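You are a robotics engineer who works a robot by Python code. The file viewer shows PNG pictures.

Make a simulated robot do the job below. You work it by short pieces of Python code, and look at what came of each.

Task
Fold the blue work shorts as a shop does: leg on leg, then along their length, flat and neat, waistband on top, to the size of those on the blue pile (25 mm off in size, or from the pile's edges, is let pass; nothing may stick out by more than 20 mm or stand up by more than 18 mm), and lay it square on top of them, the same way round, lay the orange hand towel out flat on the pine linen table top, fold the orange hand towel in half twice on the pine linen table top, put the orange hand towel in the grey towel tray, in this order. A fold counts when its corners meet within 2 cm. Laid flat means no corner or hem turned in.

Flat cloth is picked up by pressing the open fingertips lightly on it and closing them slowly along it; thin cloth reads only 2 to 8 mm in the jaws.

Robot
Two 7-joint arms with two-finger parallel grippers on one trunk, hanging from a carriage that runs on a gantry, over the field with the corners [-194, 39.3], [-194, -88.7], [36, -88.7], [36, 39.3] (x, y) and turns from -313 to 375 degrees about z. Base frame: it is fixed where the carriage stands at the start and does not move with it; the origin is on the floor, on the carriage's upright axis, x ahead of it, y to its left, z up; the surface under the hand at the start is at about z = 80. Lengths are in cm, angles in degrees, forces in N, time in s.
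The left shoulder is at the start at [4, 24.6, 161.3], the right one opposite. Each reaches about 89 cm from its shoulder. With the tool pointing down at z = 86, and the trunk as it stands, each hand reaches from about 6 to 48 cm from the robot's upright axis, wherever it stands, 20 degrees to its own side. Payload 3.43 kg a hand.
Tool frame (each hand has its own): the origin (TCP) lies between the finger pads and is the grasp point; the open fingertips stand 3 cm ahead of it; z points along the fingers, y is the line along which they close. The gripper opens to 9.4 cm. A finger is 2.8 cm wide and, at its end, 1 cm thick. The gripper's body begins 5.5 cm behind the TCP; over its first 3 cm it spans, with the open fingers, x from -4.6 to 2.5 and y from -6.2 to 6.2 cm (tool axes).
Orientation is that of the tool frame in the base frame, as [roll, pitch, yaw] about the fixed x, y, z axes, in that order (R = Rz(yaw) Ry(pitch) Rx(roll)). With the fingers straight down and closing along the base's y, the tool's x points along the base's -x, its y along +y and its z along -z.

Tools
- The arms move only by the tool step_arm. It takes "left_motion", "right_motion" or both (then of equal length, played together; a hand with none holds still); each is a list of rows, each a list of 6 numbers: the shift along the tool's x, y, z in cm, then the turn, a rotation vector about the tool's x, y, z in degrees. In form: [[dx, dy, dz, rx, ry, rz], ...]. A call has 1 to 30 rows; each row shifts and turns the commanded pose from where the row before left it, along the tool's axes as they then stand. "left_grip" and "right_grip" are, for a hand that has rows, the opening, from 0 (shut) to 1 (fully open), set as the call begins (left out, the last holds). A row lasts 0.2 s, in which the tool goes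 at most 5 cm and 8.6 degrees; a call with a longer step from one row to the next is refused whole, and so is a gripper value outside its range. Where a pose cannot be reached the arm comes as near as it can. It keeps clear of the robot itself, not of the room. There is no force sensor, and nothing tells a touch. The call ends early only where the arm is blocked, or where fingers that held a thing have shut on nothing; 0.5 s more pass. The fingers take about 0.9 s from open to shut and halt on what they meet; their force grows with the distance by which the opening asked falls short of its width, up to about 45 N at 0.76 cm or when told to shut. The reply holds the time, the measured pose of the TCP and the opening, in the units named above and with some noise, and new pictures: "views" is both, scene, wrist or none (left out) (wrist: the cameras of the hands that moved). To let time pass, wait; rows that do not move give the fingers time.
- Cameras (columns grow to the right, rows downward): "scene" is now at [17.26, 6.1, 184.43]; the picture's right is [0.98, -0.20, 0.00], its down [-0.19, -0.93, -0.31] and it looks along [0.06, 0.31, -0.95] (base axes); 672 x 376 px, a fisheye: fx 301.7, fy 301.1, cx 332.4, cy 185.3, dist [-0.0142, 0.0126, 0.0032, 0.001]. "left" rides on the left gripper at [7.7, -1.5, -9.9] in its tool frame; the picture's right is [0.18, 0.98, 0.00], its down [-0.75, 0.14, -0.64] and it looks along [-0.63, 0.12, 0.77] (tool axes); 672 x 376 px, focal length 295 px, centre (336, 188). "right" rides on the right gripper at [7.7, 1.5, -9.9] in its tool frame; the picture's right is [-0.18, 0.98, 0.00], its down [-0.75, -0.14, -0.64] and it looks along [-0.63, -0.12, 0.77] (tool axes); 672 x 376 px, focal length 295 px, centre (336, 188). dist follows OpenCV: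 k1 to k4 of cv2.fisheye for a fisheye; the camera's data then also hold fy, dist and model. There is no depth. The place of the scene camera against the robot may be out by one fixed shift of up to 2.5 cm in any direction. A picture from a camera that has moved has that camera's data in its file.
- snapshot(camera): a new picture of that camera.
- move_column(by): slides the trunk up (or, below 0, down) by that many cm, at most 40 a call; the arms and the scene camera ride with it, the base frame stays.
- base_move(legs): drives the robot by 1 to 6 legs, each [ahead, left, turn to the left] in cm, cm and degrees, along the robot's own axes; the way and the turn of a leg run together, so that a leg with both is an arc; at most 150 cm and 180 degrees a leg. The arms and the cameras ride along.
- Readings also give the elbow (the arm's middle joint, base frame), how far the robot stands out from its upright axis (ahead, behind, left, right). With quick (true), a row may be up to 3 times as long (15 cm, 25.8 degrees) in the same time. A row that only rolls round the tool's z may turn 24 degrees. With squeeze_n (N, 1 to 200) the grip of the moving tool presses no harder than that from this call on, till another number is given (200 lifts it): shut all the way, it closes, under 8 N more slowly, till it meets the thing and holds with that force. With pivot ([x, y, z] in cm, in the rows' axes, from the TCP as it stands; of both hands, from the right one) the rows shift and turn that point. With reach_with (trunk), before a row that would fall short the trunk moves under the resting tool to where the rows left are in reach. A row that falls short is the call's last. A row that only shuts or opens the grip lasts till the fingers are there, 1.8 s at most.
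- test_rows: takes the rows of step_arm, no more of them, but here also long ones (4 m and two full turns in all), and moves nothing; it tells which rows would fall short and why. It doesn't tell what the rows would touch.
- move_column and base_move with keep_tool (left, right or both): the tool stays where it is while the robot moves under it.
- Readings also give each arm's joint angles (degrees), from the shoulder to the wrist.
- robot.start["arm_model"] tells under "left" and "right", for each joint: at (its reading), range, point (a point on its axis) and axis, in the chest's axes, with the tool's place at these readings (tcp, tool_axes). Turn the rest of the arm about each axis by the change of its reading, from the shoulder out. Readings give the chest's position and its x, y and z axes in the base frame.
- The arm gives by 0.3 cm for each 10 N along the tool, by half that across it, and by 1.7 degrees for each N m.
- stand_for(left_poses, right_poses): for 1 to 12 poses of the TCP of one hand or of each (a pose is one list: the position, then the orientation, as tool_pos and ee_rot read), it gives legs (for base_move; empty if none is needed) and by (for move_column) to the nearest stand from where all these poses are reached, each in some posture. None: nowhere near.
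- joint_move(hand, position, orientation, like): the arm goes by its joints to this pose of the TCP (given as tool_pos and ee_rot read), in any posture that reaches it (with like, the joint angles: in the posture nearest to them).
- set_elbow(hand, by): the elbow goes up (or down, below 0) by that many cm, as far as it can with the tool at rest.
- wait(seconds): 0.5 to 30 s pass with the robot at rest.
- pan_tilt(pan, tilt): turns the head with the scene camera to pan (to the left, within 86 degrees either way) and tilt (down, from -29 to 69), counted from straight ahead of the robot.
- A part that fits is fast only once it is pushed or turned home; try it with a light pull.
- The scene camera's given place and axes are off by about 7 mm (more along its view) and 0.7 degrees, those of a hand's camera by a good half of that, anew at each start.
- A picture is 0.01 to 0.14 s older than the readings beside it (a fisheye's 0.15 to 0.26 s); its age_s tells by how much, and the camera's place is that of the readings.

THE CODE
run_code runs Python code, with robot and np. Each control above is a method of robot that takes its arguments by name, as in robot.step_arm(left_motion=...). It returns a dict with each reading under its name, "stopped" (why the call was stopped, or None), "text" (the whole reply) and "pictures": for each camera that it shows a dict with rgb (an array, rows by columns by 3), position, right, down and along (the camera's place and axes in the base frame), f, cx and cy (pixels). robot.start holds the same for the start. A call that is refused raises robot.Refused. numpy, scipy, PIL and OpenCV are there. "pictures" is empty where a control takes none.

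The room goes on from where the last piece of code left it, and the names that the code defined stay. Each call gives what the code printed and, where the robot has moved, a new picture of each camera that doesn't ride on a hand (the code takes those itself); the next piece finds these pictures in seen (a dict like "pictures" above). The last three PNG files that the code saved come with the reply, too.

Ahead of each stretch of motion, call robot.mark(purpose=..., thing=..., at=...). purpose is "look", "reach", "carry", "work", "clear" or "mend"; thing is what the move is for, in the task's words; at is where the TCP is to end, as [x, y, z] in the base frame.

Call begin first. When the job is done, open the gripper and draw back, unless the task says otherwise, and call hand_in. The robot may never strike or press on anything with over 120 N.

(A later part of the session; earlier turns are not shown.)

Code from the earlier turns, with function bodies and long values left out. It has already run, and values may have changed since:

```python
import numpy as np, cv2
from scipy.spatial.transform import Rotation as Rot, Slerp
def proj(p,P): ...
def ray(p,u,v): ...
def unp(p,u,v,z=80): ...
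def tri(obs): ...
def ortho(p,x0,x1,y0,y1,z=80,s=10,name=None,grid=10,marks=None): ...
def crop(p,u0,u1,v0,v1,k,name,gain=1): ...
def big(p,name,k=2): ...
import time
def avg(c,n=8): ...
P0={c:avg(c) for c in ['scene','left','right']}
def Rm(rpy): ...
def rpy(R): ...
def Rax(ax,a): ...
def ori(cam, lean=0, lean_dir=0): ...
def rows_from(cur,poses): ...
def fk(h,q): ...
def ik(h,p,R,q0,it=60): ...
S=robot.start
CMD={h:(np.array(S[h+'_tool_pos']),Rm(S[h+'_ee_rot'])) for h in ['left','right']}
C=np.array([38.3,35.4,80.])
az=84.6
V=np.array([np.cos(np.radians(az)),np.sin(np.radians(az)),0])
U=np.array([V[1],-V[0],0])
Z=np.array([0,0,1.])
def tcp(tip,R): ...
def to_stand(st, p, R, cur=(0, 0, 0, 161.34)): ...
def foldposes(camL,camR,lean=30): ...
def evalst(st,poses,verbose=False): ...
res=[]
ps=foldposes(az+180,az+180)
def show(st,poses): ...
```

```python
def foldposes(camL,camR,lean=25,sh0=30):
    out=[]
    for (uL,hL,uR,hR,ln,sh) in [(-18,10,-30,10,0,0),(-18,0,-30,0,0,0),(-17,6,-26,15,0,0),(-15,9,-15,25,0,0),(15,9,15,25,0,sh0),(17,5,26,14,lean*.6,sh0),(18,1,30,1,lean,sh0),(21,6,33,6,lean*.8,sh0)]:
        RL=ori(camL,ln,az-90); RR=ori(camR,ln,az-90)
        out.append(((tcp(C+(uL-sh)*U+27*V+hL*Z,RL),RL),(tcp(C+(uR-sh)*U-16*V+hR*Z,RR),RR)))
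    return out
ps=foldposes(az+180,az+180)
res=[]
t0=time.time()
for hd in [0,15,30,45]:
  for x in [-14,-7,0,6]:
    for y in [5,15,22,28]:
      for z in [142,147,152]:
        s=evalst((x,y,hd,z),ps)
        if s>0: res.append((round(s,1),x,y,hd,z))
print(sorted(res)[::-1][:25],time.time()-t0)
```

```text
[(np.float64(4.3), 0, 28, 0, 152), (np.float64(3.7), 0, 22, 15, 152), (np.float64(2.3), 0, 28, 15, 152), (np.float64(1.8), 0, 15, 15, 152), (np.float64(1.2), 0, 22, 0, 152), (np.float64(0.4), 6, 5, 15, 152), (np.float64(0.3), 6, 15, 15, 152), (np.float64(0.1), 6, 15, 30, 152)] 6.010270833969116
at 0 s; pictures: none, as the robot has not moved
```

```python
st=(0,24,8,151)
show(st,ps)
r=robot.test_rows(left_motion=rows_from(CMD['left'],[to_stand(st,*p[0]) for p in ps]),right_motion=rows_from(CMD['right'],[to_stand(st,*p[1]) for p in ps]))
print(r['text'])
ps2=foldposes(az+180,az)
show(st,ps2)
r=robot.test_rows(left_motion=rows_from(CMD['left'],[to_stand(st,*p[0]) for p in ps2]),right_motion=rows_from(CMD['right'],[to_stand(st,*p[1]) for p in ps2]))
print(r['text'])
```

```text
left [-15.  -9.  18. 103.  42. -85.  15.] e 0.0 elb [ -2.  20. -33.] wr [ 28.  36. -39.] 47.4
left [ -4. -18.  37.  83.  30. -66.  10.] e 0.0 elb [  4.  16. -33.] wr [ 28.  36. -49.] 55.9
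left [ -9. -15.  26.  94.  42. -76.   8.] e 0.0 elb [  2.  17. -33.] wr [ 29.  36. -43.] 51.1
left [ -9.  -9.  17.  97.  49. -83.   9.] e 0.0 elb [  1.  20. -34.] wr [ 31.  36. -40.] 49.6
left [ -9.  -9.  17.  97.  49. -83.   9.] e 0.0 elb [  1.  20. -34.] wr [ 31.  36. -40.] 49.6
left [  1.   3.   0.  74.  56. -89.  20.] e 0.0 elb [  8.  27. -34.] wr [ 39.  34. -45.] 57.4
left [ 14.   2.   0.  49.  50. -85.  26.] e 0.0 elb [ 15.  26. -32.] wr [ 43.  33. -50.] 64.1
left [ 11.   6.  -7.  62.  59. -94.  22.] e 0.0 elb [ 14.  28. -32.] wr [ 44.  33. -44.] 60.4
right [ -1.  26. -78. 110. -37. -82.  40.] e 0.0 elb [  4. -37. -32.] wr [  7.  -3. -39.] 44.8
right [ 13.  21. -98.  89. -25. -65.  44.] e 0.0 elb [ 11. -34. -32.] wr [  7.  -3. -49.] 53.8
right [-18.  19. -49. 117. -59. -92.  34.] e 0.0 elb [ -4. -33. -32.] wr [ 11.  -4. -34.] 40.5
right [ -29.  -10.  -20.  129.  -53. -112.  -13.] e 0.0 elb [-10. -18. -30.] wr [ 21.  -6. -24.] 34.8
right [ -29.  -10.  -20.  129.  -53. -112.  -13.] e 0.0 elb [-10. -18. -30.] wr [ 21.  -6. -24.] 34.8
right [  -6.  -16.    0.   94.  -45. -107.  -31.] e 0.0 elb [  4. -15. -33.] wr [ 37. -10. -36.] 51.1
right [ 16.  -6.  -4.  45. -36. -84. -35.] e 0.0 elb [ 17. -21. -31.] wr [ 45. -12. -50.] 65.9
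right [ 13.  -8.  -0.  60. -42. -93. -31.] e 0.0 elb [ 15. -20. -32.] wr [ 46. -12. -44.] 62.4
every row is in reach
left [-15.  -9.  18. 103.  42. -85.  15.] e 0.0 elb [ -2.  20. -33.] wr [ 28.  36. -39.] 47.4
left [ -4. -18.  37.  83.  30. -66.  10.] e 0.0 elb [  4.  16. -33.] wr [ 28.  36. -49.] 55.9
left [ -9. -15.  26.  94.  42. -76.   8.] e 0.0 elb [  2.  17. -33.] wr [ 29.  36. -43.] 51.1
left [ -9.  -9.  17.  97.  49. -83.   9.] e 0.0 elb [  1.  20. -34.] wr [ 31.  36. -40.] 49.6
left [ -9.  -9.  17.  97.  49. -83.   9.] e 0.0 elb [  1.  20. -34.] wr [ 31.  36. -40.] 49.6
left [  1.   3.   0.  74.  56. -89.  20.] e 0.0 elb [  8.  27. -34.] wr [ 39.  34. -45.] 57.4
left [ 14.   2.   0.  49.  50. -85.  26.] e 0.0 elb [ 15.  26. -32.] wr [ 43.  33. -50.] 64.1
left [ 11.   6.  -7.  62.  59. -94.  22.] e 0.0 elb [ 14.  28. -32.] wr [ 44.  33. -44.] 60.4
right [ -7.  24. -87. 109.  45. -82. 146.] e 0.0 elb [  0. -36. -32.] wr [  7.  -3. -39.] 44.8
right [-21.  15. -65.  89.  29. -64. 142.] e 0.0 elb [ -7. -31. -32.] wr [  7.  -3. -49.] 53.8
right [  2.  27. -91. 118.  50. -92. 144.] e 0.0 elb [  5. -37. -32.] wr [ 11.  -4. -34.] 40.5
right [  11.   28.  -78.  129.   51. -112.  134.] e 0.0 elb [ 11. -38. -31.] wr [ 21.  -6. -24.] 34.8
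right [  11.   28.  -78.  129.   51. -112.  134.] e 0.0 elb [ 11. -38. -31.] wr [ 21.  -6. -24.] 34.8
right [   4.    5.  -41.   91.   62. -110.   81.] e 0.0 elb [  9. -25. -34.] wr [ 37. -10. -36.] 51.1
right [ 19. -17.  -1.  40.  46. -81.  69.] e 0.0 elb [ 17. -15. -30.] wr [ 45. -12. -50.] 65.9
right [ 16. -14. -12.  54.  58. -90.  63.] e 0.0 elb [ 16. -16. -31.] wr [ 46. -12. -44.] 62.4
every row is in reach
at 0 s; pictures: scene
```

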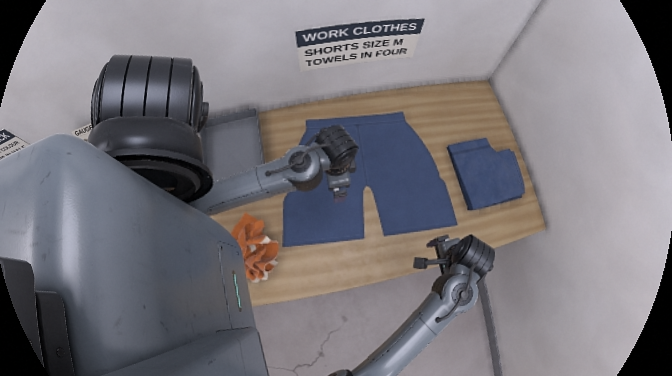

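```python
open('/workdir/lib3.py','w').write('''
from scipy.interpolate import PchipInterpolator
H=['left','right']
LAST={}
def upd(r,reset=H):
    LAST.clear(); LAST.update({k:v for k,v in r.items() if k!='pictures'})
    for h in reset: CMD[h]=(np.array(r[h+'_tool_pos'],float),Rm(r[h+'_ee_rot']))
def stand():
    c=LAST['chest position']; a=LAST['chest axes'][0]; return (c[0],c[1],np.degrees(np.arctan2(a[1],a[0])),c[2])
def rep(r):
    s='t=%.1f stop=%s'%(r['clock'],r['stopped'])
    for h in H:
        p=np.array(r[h+'_tool_pos']); s+=' | %s %s err %s w=%.2f'%(h[0],np.round(p,2),np.round(p-CMD[h][0],2),r[h+'_gripper_width'])
    print(s)
def path(ways,v=3.5,w=8.0,ease=True):
    # ways: {hand:[(p,R),...]} all of equal length -> per-row poses through the waypoints
    hs=list(ways); W={h:[CMD[h]]+[(np.asarray(p,float),R) for p,R in ways[h]] for h in hs}; n=len(W[hs[0]])
    vv=np.broadcast_to(v,n-1)
    d=[max([1e-3]+[max(np.linalg.norm(W[h][i+1][0]-W[h][i][0])/vv[i],np.degrees(Rot.from_matrix(W[h][i][1].T@W[h][i+1][1]).magnitude())/w) for h in hs]) for i in range(n-1)]
    T=np.r_[0,np.cumsum(d)]; N=max(1,int(np.ceil(T[-1]))+(1 if ease and T[-1]>2 else 0))
    while True:
        wt=np.ones(N)
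        if ease and N>3: wt[0]=wt[-1]=.55
        t=np.minimum(np.cumsum(wt)/wt.sum()*T[-1],T[-1]); out={}
        for h in hs:
            P=np.array([a[0] for a in W[h]]); pp=PchipInterpolator(T,P)(t) if n>2 else P[0]+np.outer(t/T[-1],P[1]-P[0])
            RR=Slerp(T,Rot.from_matrix([a[1] for a in W[h]]))(t).as_matrix(); out[h]=list(zip(pp,RR))
        rw=np.vstack([rows_from(CMD[h],out[h]) for h in hs])
        if np.linalg.norm(rw[:,:3],axis=1).max()<4.9 and np.linalg.norm(rw[:,3:],axis=1).max()<8.5: return out
        N+=1
def play(out,grip=None,test=True,dry=False,**kw):
    hs=list(out); N=len(out[hs[0]]); r=None
    if test or dry:
        idx=sorted(set(np.linspace(0,N-1,min(N,30)).round().astype(int)))
        t=robot.test_rows(**{h+'_motion':rows_from(CMD[h],[out[h][i] for i in idx]) for h in hs})
        if dry: print(N,'rows:',t['text']); return
        if 'every row is in reach' not in t['text']: raise RuntimeError(t['text'])
    for a in range(0,N,30):
        args={h+'_motion':rows_from(CMD[h],out[h][a:a+30]) for h in hs}
        if grip and a==0: args.update({h+'_grip':float(min(1,g/9.4)) for h,g in grip.items()})
        r=robot.step_arm(**args,**kw)
        for h in hs: CMD[h]=out[h][min(a+30,N)-1]
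        upd(r,reset=[]); rep(r)
        if r['stopped']:
            print(r['text']); upd(r,reset=hs); break
    return r
def go(left=None,right=None,v=3.5,w=8.0,ease=True,grip=None,**kw):
    ways={h:x for h,x in zip(H,[left,right]) if x is not None}
    return play(path(ways,v,w,ease),grip,**kw)
def grip(n=1,**g):
    kw={k:g.pop(k) for k in list(g) if k not in H}
    return play({h:[CMD[h]]*n for h in g},g,test=False,**kw)
def base_to(x,y,hd,**kw):
    s=stand(); th=hd-s[2]; d=Rax([0,0,1],-s[2]-th/2)@np.array([x-s[0],y-s[1],0]); d/=np.sinc(np.radians(th)/2/np.pi)
    r=robot.base_move(legs=[[float(d[0]),float(d[1]),float(th)]],**kw); upd(r); rep(r); print('stand',np.round(stand(),1)); return r
def column(by,**kw):
    r=robot.move_column(by=float(by),**kw); upd(r); rep(r); print('stand',np.round(stand(),1)); return r
def mark(purpose,thing,at): robot.mark(purpose=purpose,thing=thing,at=[float(round(x,1)) for x in at])
''')
exec(open('/workdir/lib3.py').read())
upd(S)
R1=ori(az+180)
pL=tcp(C-18.5*U+25*V+11*Z,R1); pR=tcp(C-29*U-14*V+12*Z,R1)
mark('reach','blue work shorts',pL)
base_to(0,24,8)
column(-10)
print(LAST['text'])
r=robot.pan_tilt(pan=15,tilt=69); upd(r)
P1={c:avg(c) for c in ['scene','left','right']}
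big(P1['left'],'a.png'); big(P1['right'],'b.png')
go(left=[(pL,R1)],right=[(pR,R1)],dry=True)
```

```text
t=2.0 stop=None | l [ 20.63  57.88 110.6 ] err [0. 0. 0.] w=9.41 | r [ 45.38  33.84 110.35] err [0. 0. 0.] w=9.41
stand [ -0.   24.5   8.  161.3]
t=3.8 stop=None | l [ 20.64  57.94 100.65] err [0. 0. 0.] w=9.41 | r [ 45.4  33.9 100.4] err [0. 0. 0.] w=9.41
stand [ -0.   24.6   8.  151.4]
clock: 3.8
left_tool_pos: [20.64, 57.94, 100.65]
left_ee_rot: [180.0, 0.0, -172.0]
left_gripper_width: 9.41
left_joint angles: [-30.0, -3.1, 7.2, 123.7, 15.3, -93.6, -23.1]
left_elbow: [-13.4, 46.1, 120.5]
right_tool_pos: [45.4, 33.9, 100.4]
right_ee_rot: [-180.0, 0.0, -172.0]
right_gripper_width: 9.41
right_joint angles: [16.9, -10.5, -28.4, 73.4, -15.5, -93.2, 45.6]
right_elbow: [18.4, 10.0, 120.6]
trunk travel left (down, up): [-66.6, 11.5]
robot x, y, heading: [0.34, 24.57, 7.9]
stands out: [52.0, 17.0, 36.0, 31.0]
chest position: [-0.02, 24.59, 151.38]
chest axes: [[0.9902, 0.1398, 0.0], [-0.1398, 0.9902, 0.0], [0.0, 0.0, 1.0]]
head pan, tilt: [78.3, 71.7]
13 rows: every row is in reach
at 6 s; pictures: scene, a.png, b.png
```

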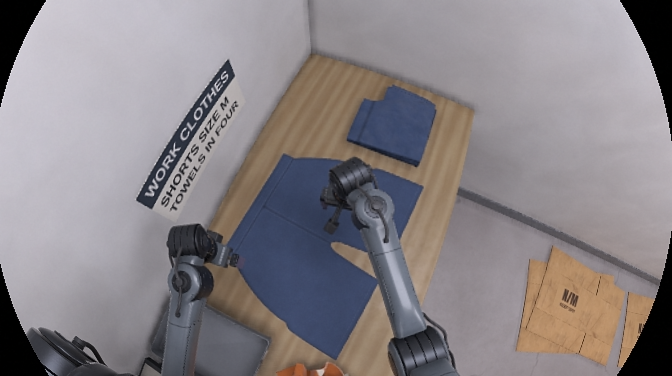

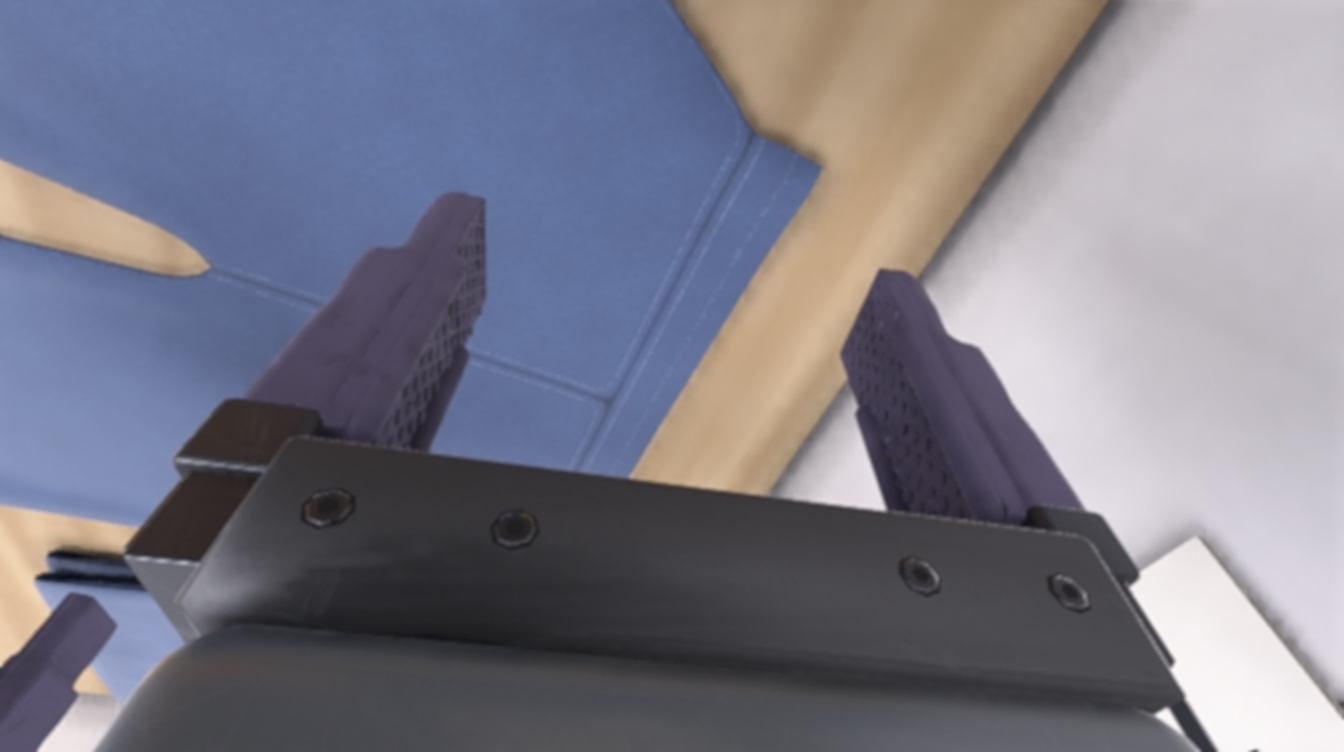

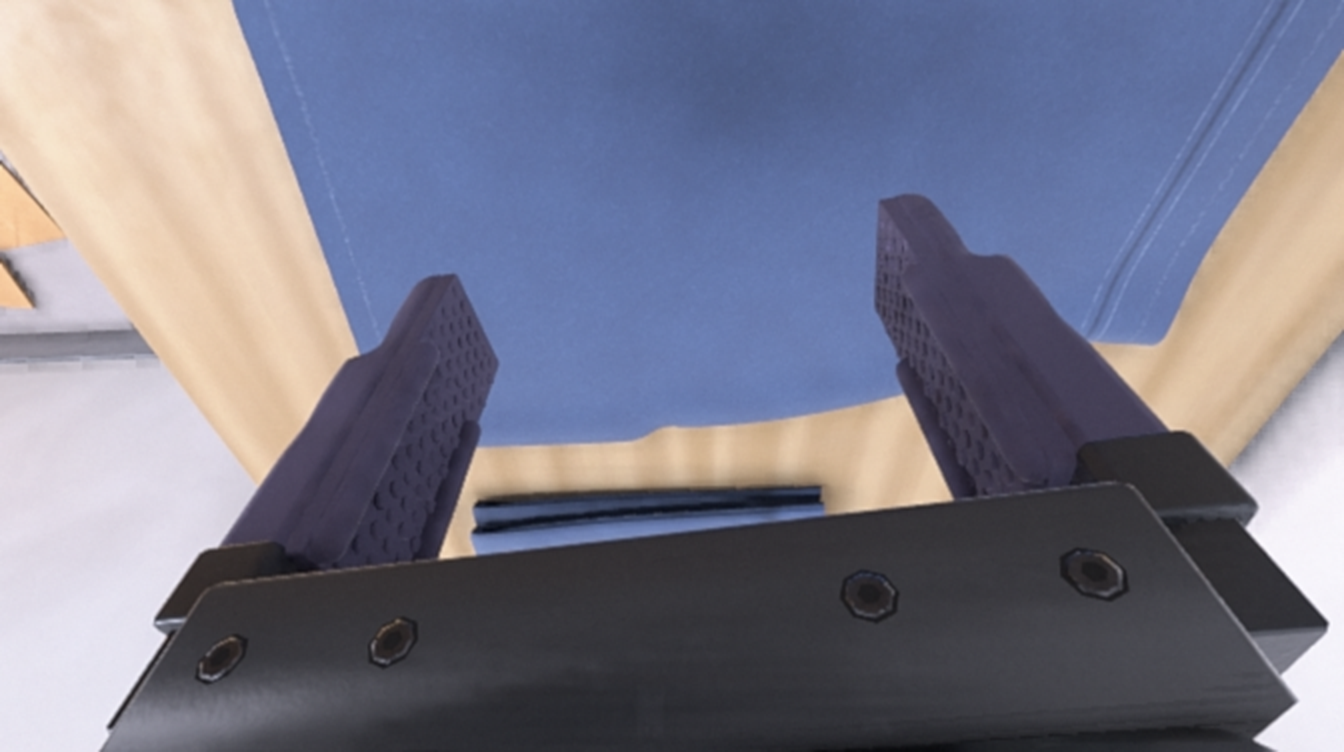

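```python
mark('reach','blue work shorts',pR)
go(left=[(pL,R1)],right=[(pR,R1)],grip={'left':6.0,'right':6.0})
P2={c:avg(c) for c in ['scene','left','right']}
big(P2['left'],'a.png'); big(P2['right'],'b.png')
print(LAST['text'])
```

```text
t=8.6 stop=None | l [22.22 62.05 93.9 ] err [-0.01  0.02 -0.1 ] w=6.01 | r [ 8.07 24.13 95.  ] err [-0.04 -0.06  0.  ] w=6.01
clock: 8.6
left_tool_pos: [22.22, 62.05, 93.9]
left_ee_rot: [-180.0, 0.0, -95.5]
left_gripper_width: 6.01
left_joint angles: [-18.9, -8.4, 13.0, 106.6, 42.9, -84.9, 18.6]
left_elbow: [-6.9, 44.2, 118.6]
right_tool_pos: [8.07, 24.13, 95.0]
right_ee_rot: [180.0, -0.1, -95.4]
right_gripper_width: 6.01
right_joint angles: [-5.5, 23.8, -70.8, 111.1, -37.5, -86.1, 33.4]
right_elbow: [6.9, -10.4, 119.2]
left joints allow a turn about the tool's z of: [350.0, -70.0]
right joints allow a turn about the tool's z of: [240.0, -250.0]
trunk travel left (down, up): [-66.6, 11.5]
robot x, y, heading: [0.34, 24.57, 7.9]
stands out: [33.0, 11.0, 39.0, 43.0]
chest position: [-0.02, 24.59, 151.37]
chest axes: [[0.9902, 0.1398, 0.0001], [-0.1398, 0.9902, 0.0001], [-0.0001, -0.0001, 1.0]]
head pan, tilt: [15.0, 68.7]
at 9 s; pictures: scene, a.png, b.png
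```

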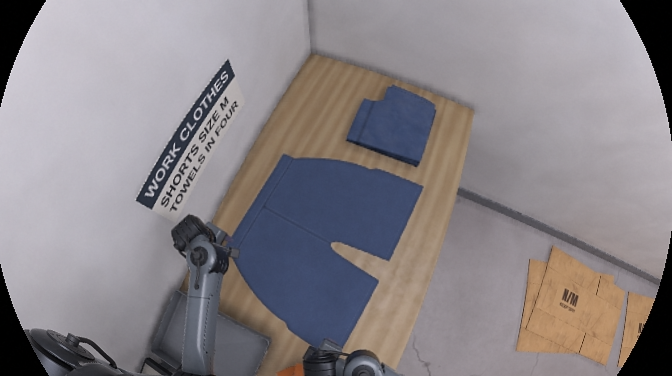

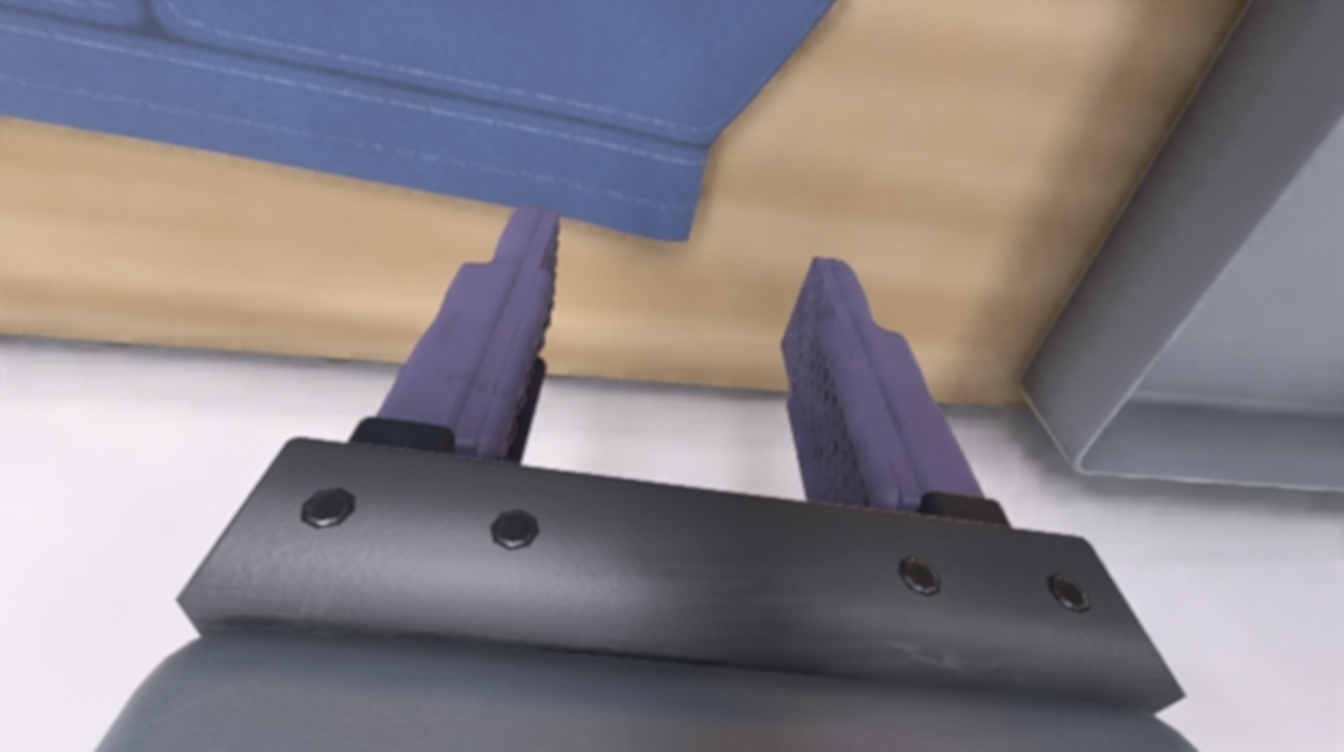

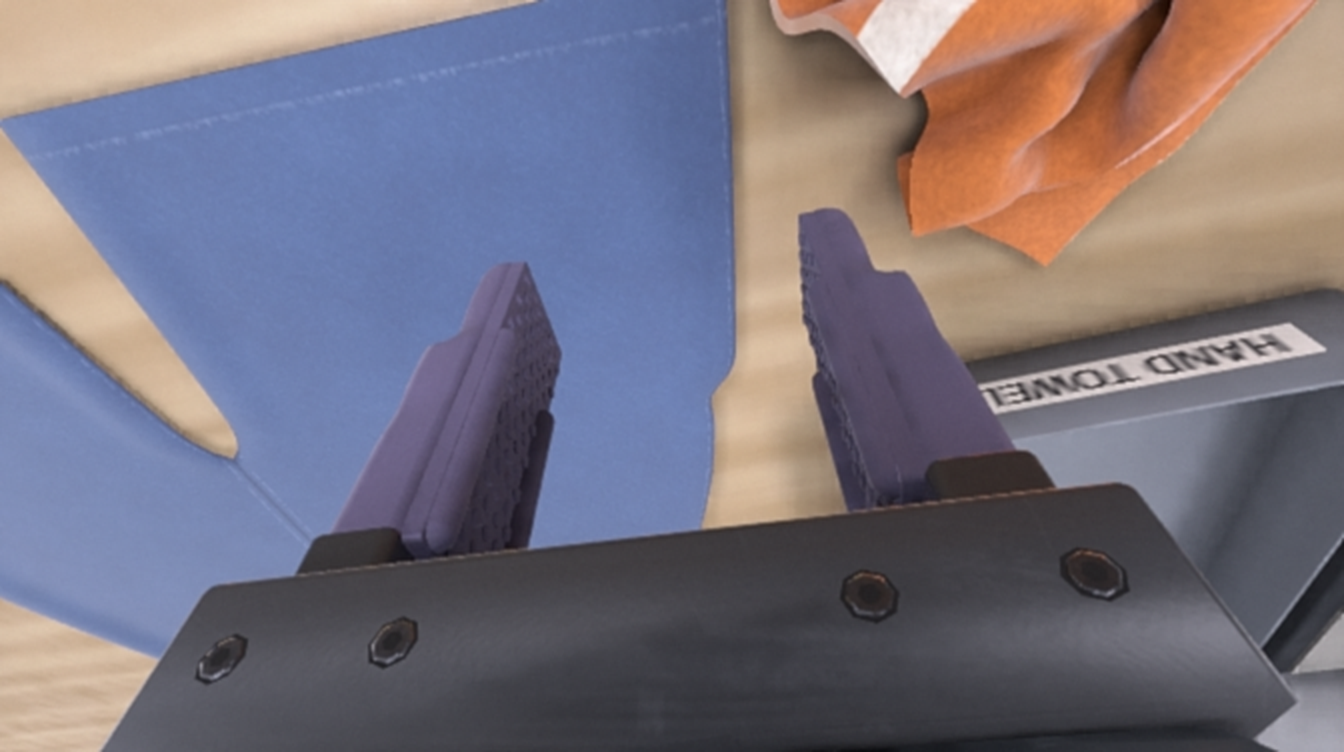

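```python
crop(P0['scene'],270,560,70,270,4,'a.png',1.3)
crop(P1['scene'],210,490,45,365,4,'b.png',1.3)
```

```text
at 9 s; pictures: a.png, b.png
```

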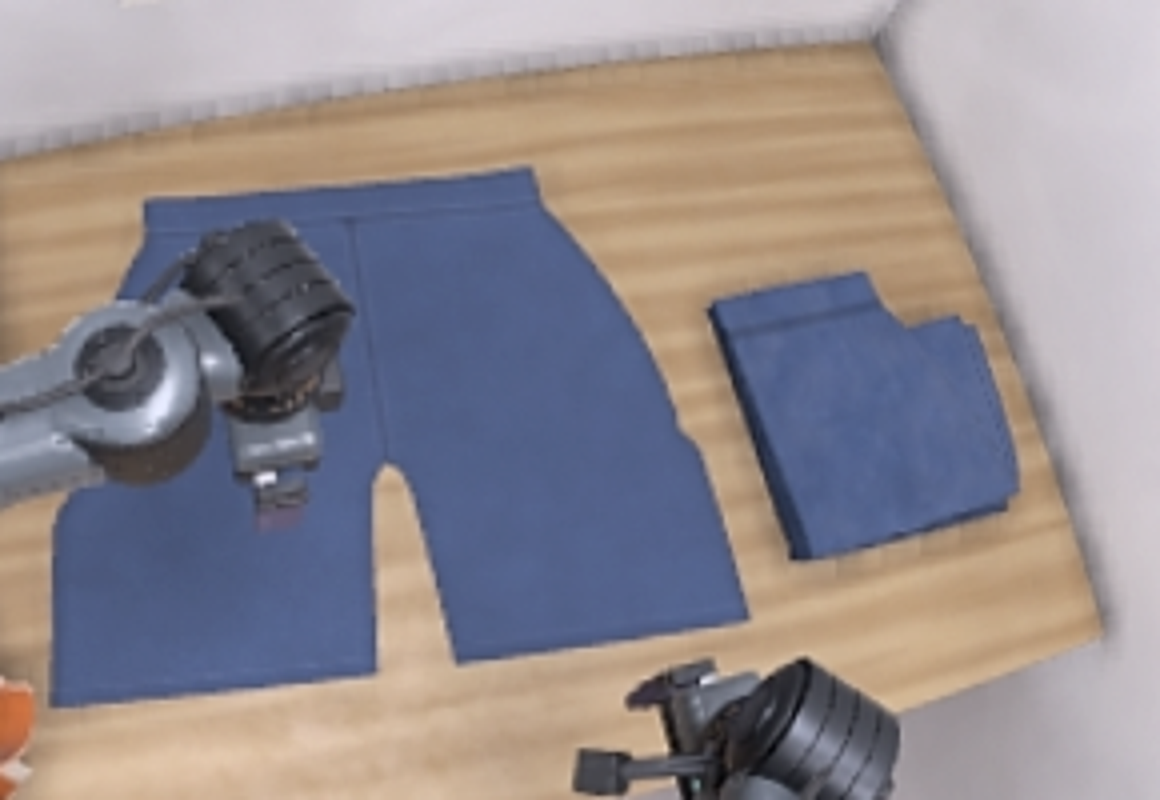

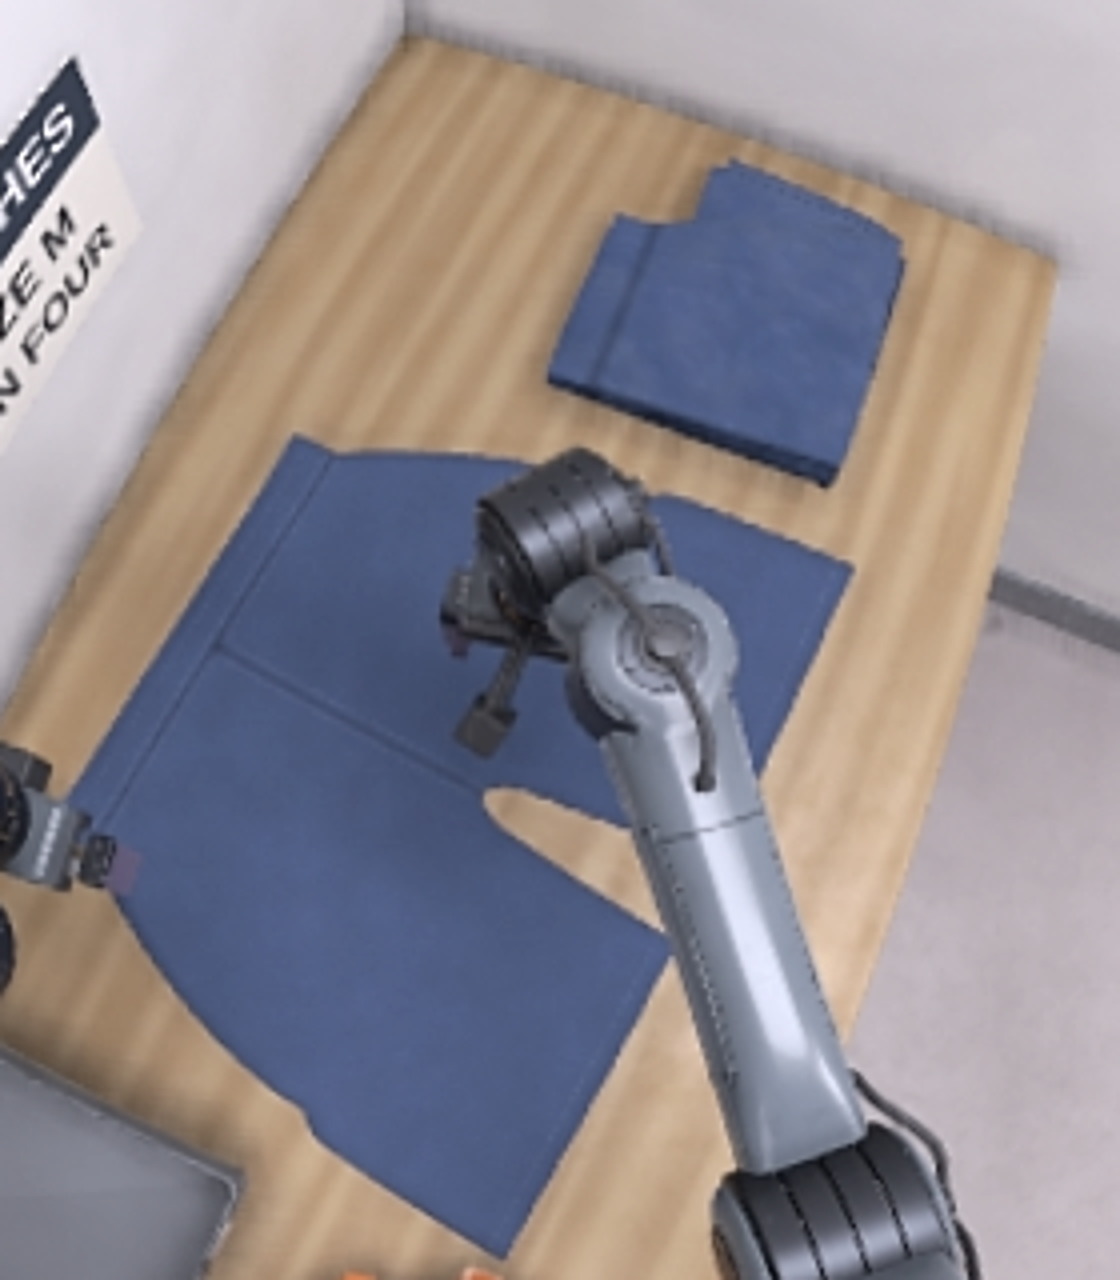

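```python
from scipy.optimize import least_squares
for P,hd in [(P0,0),(P1,8.04),(P2,8.04)]:
    for c in P: P[c]['cam']=c; P[c]['hd']=hd
def px(u,v,k=2,u0=0,v0=0): return (u0+(u+.5)/k-.5, v0+(v+.5)/k-.5)
OBS=[]
def add(p,d,k=2,u0=0,v0=0):
    for n,(u,v) in d.items(): OBS.append((p,n,px(u,v,k,u0,v0)))
add(P0['left'],dict(cr=(709,256),hli=(457,139),wl=(1245,103),wl2=(1195,88),sj=(997,334)))
add(P1['left'],dict(cr=(210,267),wl=(822,166),wl2=(752,132),sj=(611,402)))
add(P2['left'],dict(wl=(688,240),wl2=(712,146),sj=(152,32)))
add(P0['right'],dict(hro=(847,321),pt=(1254,333),pb=(1239,321)))
add(P1['right'],dict(wr=(1164,342),pt=(823,505),pb=(821,487)))
add(P2['right'],dict(hli=(1,121),cr=(236,459)))
add(P0['scene'],dict(cr=(387,461),hli=(376,671),hlo=(50,707),hri=(456,663),hro=(749,618),wl=(145,199),wr=(531,166),sj=(351,219),t1=(1103,637),t2=(873,41)),4,270,70)
add(P1['scene'],dict(cr=(483,795),hlo=(506,1260),hro=(854,568),wr=(294,433),sj=(218,648),t1=(1058,262),t2=(405,37)),4,210,45)
def corr(p,cal):
    c=p['cam']; x=cal[c]; A=np.array([p['right'],p['down'],p['along']]).T
    q=dict(p); B=A@Rot.from_rotvec(np.radians(x[3:6])).as_matrix()
    q['position']=np.asarray(p['position'])+A@x[:3]
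    if c=='scene': q['position']=q['position']+Rax(Z,p['hd'])@x[6:9]
    q['right'],q['down'],q['along']=B.T
    return q
def solve(OBS,plane=('cr','hli','hlo','hri','hro','sj','t1','t2'),extra=None):
    names=sorted({o[1] for o in OBS})
    X0=[unp(*[(o[0],)+o[2] for o in OBS if o[1]==n][0]) for n in names]
    def unpack(x): return dict(scene=x[:9],left=x[9:15],right=x[15:21]),x[21],dict(zip(names,x[22:].reshape(-1,3)))
    def f(x):
        cal,zt,X=unpack(x); r=[]
        for p,n,uv in OBS: r+=list((proj(corr(p,cal),X[n])-uv)/.6)
        r+=list(cal['scene']/[.4,.4,.7,.4,.4,.4,1.3,1.3,1.3])+list(cal['left']/[.22,.22,.35,.25,.25,.25])+list(cal['right']/[.22,.22,.35,.25,.25,.25])
        for n in names:
            if n in plane: r.append((X[n][2]-zt-(0 if n[0]=='t' else .4))/.2)
        if extra: r+=extra(cal,zt,X)
        return np.array(r)
    s=least_squares(f,np.r_[np.zeros(21),80,np.ravel(X0)]); cal,zt,X=unpack(s.x)
    sd=np.sqrt(np.diag(np.linalg.inv(s.jac.T@s.jac)))
    print('zt',round(zt,2),'+-',round(sd[21],2),'rms',np.sqrt(np.mean(s.fun[:2*len(OBS)]**2))*.6)
    for c in cal: print(c,np.round(cal[c],2))
    for n in names: print(n,np.round(X[n],2))
    return cal,zt,X
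CAL,ZT,X=solve(OBS)
ortho(corr(P2['left'],CAL),10,40,50,75,80.5,30,'a.png',grid=2)
ortho(corr(P2['right'],CAL),-10,25,12,42,80.3,28,'b.png',grid=2)
```

```text
zt 80.11 +- 0.25 rms 0.357211331307028
scene [ 0.25  0.2  -0.17 -0.6   0.28 -0.13  1.47 -0.64 -0.2 ]
left [-0.12  0.17 -0.04  0.06 -0.08 -0.4 ]
right [ 0.05  0.13  0.65 -0.05  0.11  0.06]
cr [38.29 35.22 80.48]
hli [33.07 16.65 80.38]
hlo [ 4.71 19.05 80.51]
hri [39.98 15.81 80.51]
hro [68.31 13.18 80.44]
pb [73.85 43.97 80.77]
pt [73.68 43.75 82.59]
sj [40.7  59.98 80.77]
t1 [110.63   0.82  80.08]
t2 [110.11  75.01  80.09]
wl [21.38 66.03 80.72]
wl2 [20.98 61.89 81.05]
wr [60.3  62.59 81.6 ]
at 9 s; pictures: a.png, b.png
```

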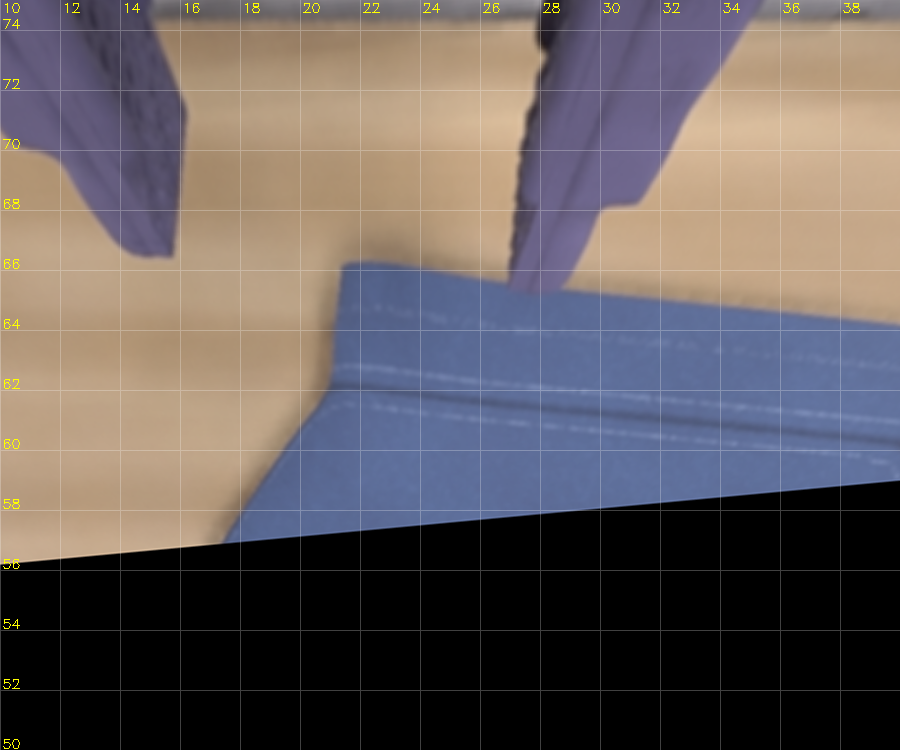

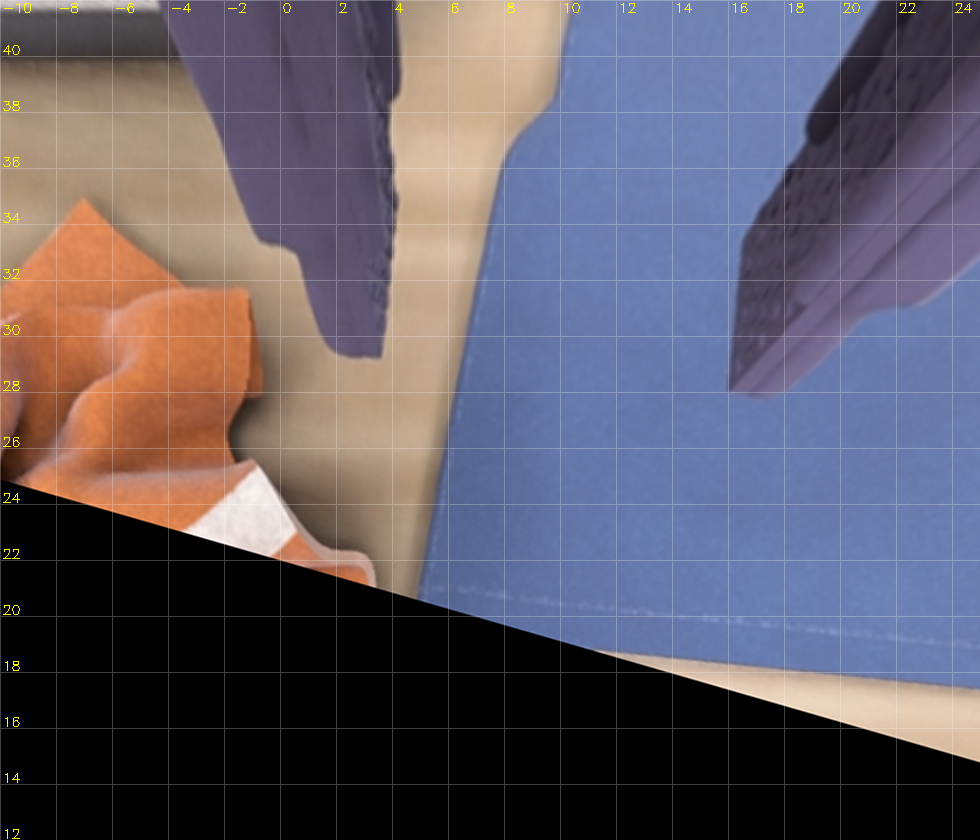

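```python
def snap(c,n=4):
    p=avg(c,n); p['cam']=c; p['hd']=stand()[2]; p['raw']={k:v for k,v in p.items()}
    return corr(p,CAL)
gL=np.array([23.3,63.5,83.4]); gR=np.array([7.8,23.5,83.4])
mark('reach','blue work shorts',gL)
go(left=[(gL+3.5*Z,R1),(gL,R1)],right=[(gR+3.5*Z,R1),(gR,R1)],v=[3,1.2])
print(LAST['left_ee_rot'],LAST['right_ee_rot'])
P3={c:snap(c) for c in H}
big(P3['left'],'a.png'); big(P3['right'],'b.png')
```

```text
t=11.8 stop=None | l [23.31 63.45 83.39] err [ 0.01 -0.05 -0.01] w=6.01 | r [ 7.8  23.46 83.43] err [ 0.   -0.04  0.03] w=6.01
[-179.9, 0.1, -95.6] [179.9, -0.1, -95.5]
at 12 s; pictures: scene, a.png, b.png
```

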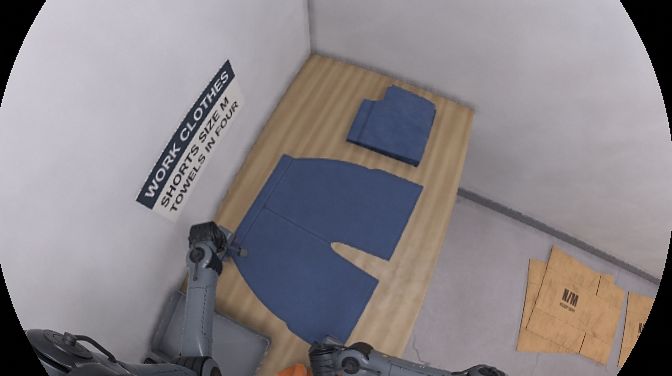

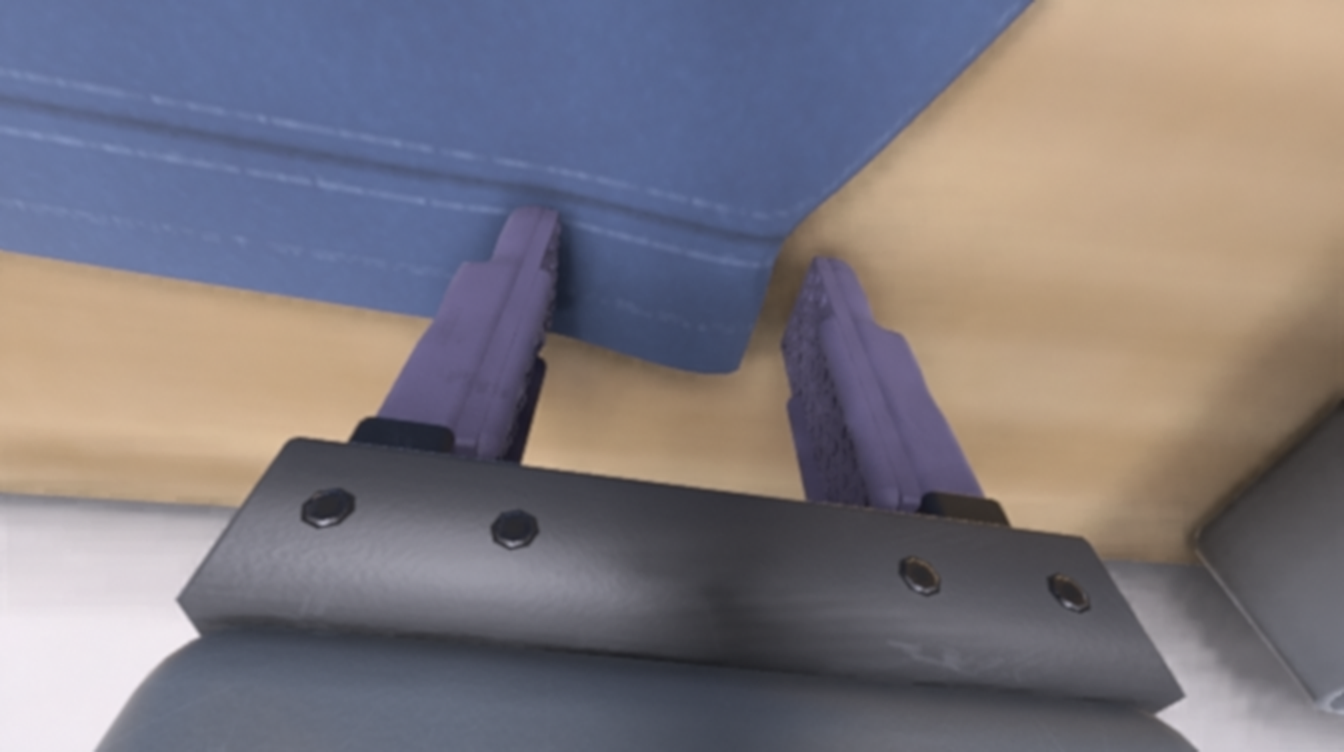

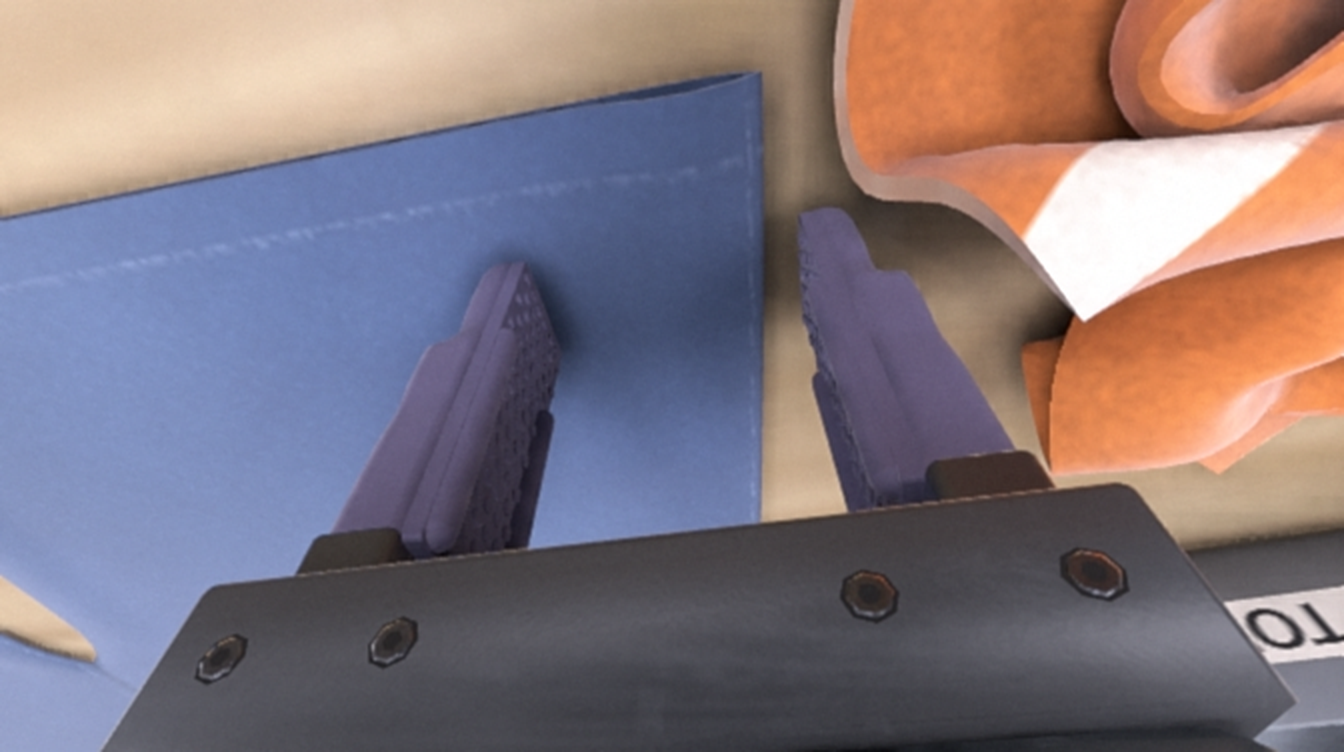

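```python
gL[2]=83.0; gR[2]=83.0
go(left=[(gL,R1)],right=[(gR,R1)])
print(LAST['left_ee_rot'],LAST['right_ee_rot'])
P4={c:snap(c) for c in H}
big(P4['left'],'a.png'); big(P4['right'],'b.png')
```

```text
t=12.4 stop=None | l [23.33 63.5  83.28] err [0.03 0.   0.28] w=5.98 | r [ 7.78 23.44 83.21] err [-0.02 -0.06  0.21] w=6.01
[-179.6, 0.0, -95.7] [-179.8, -0.1, -95.6]
at 12 s; pictures: scene, a.png, b.png
```

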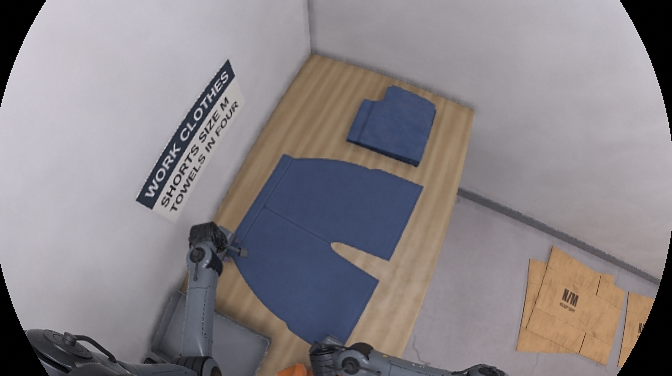

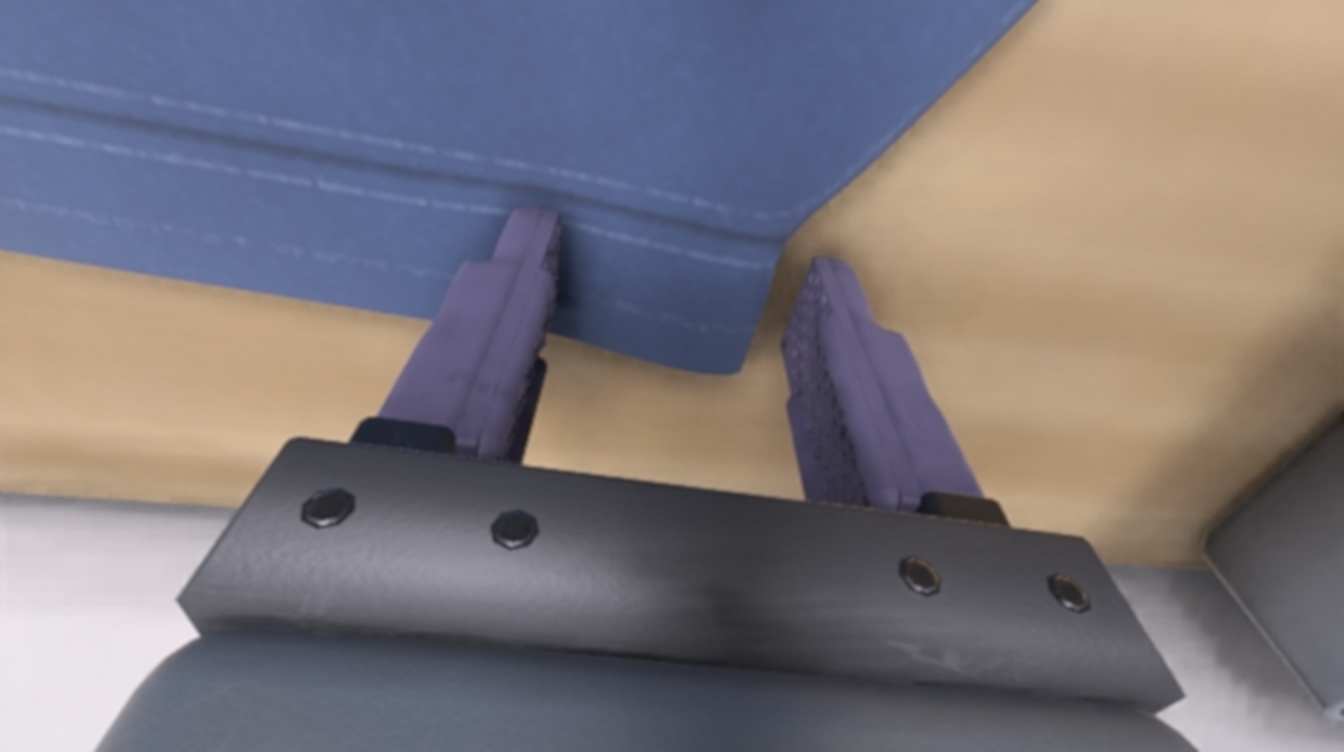

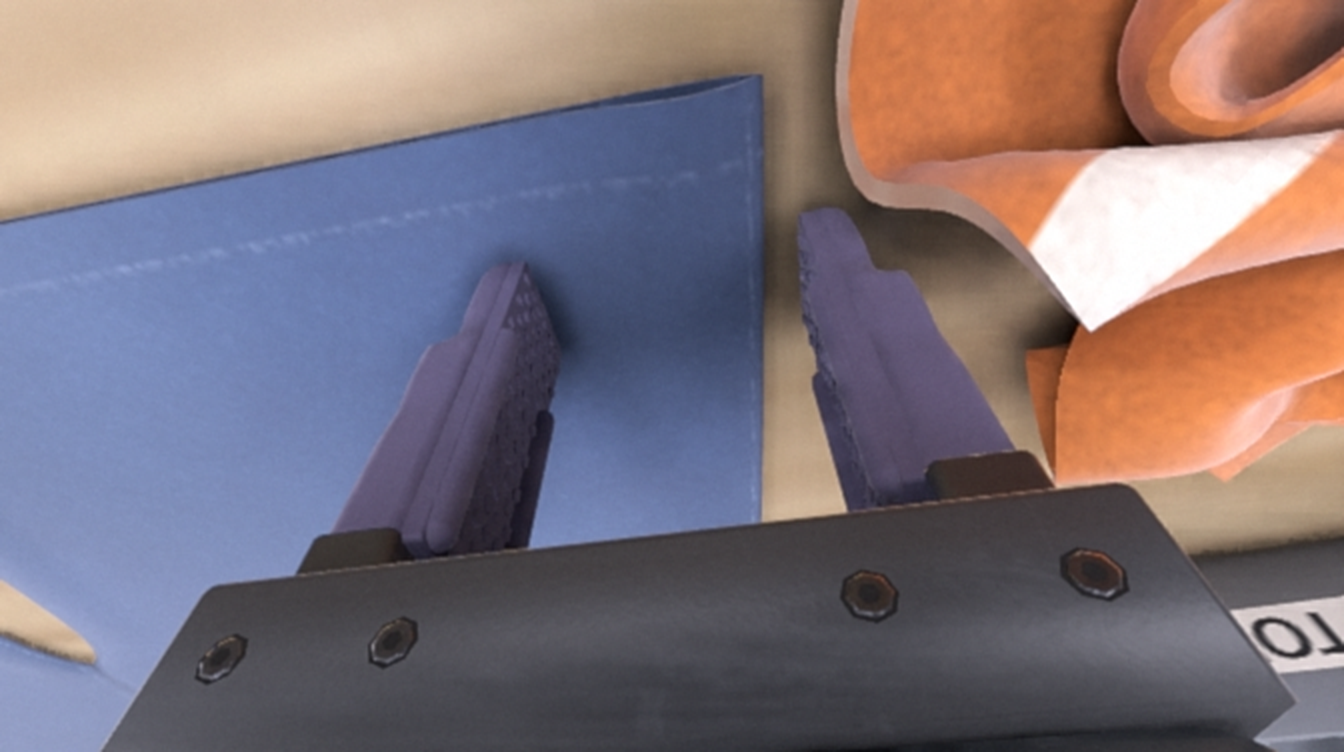

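```python
gL=gL+1.1*U+.08*Z; gR=gR+1.1*U+.03*Z
play({'left':[(gL-.55*U,R1),(gL,R1)],'right':[(gR-.55*U,R1),(gR,R1)]},grip={'left':3.2,'right':3.2},test=False)
P5={c:snap(c) for c in H}
big(P5['left'],'a.png'); big(P5['right'],'b.png')
```

```text
t=13.4 stop=None | l [24.66 63.33 83.31] err [ 0.26 -0.07  0.23] w=3.19 | r [ 9.04 23.42 83.2 ] err [0.14 0.02 0.17] w=3.21
at 13 s; pictures: scene, a.png, b.png
```

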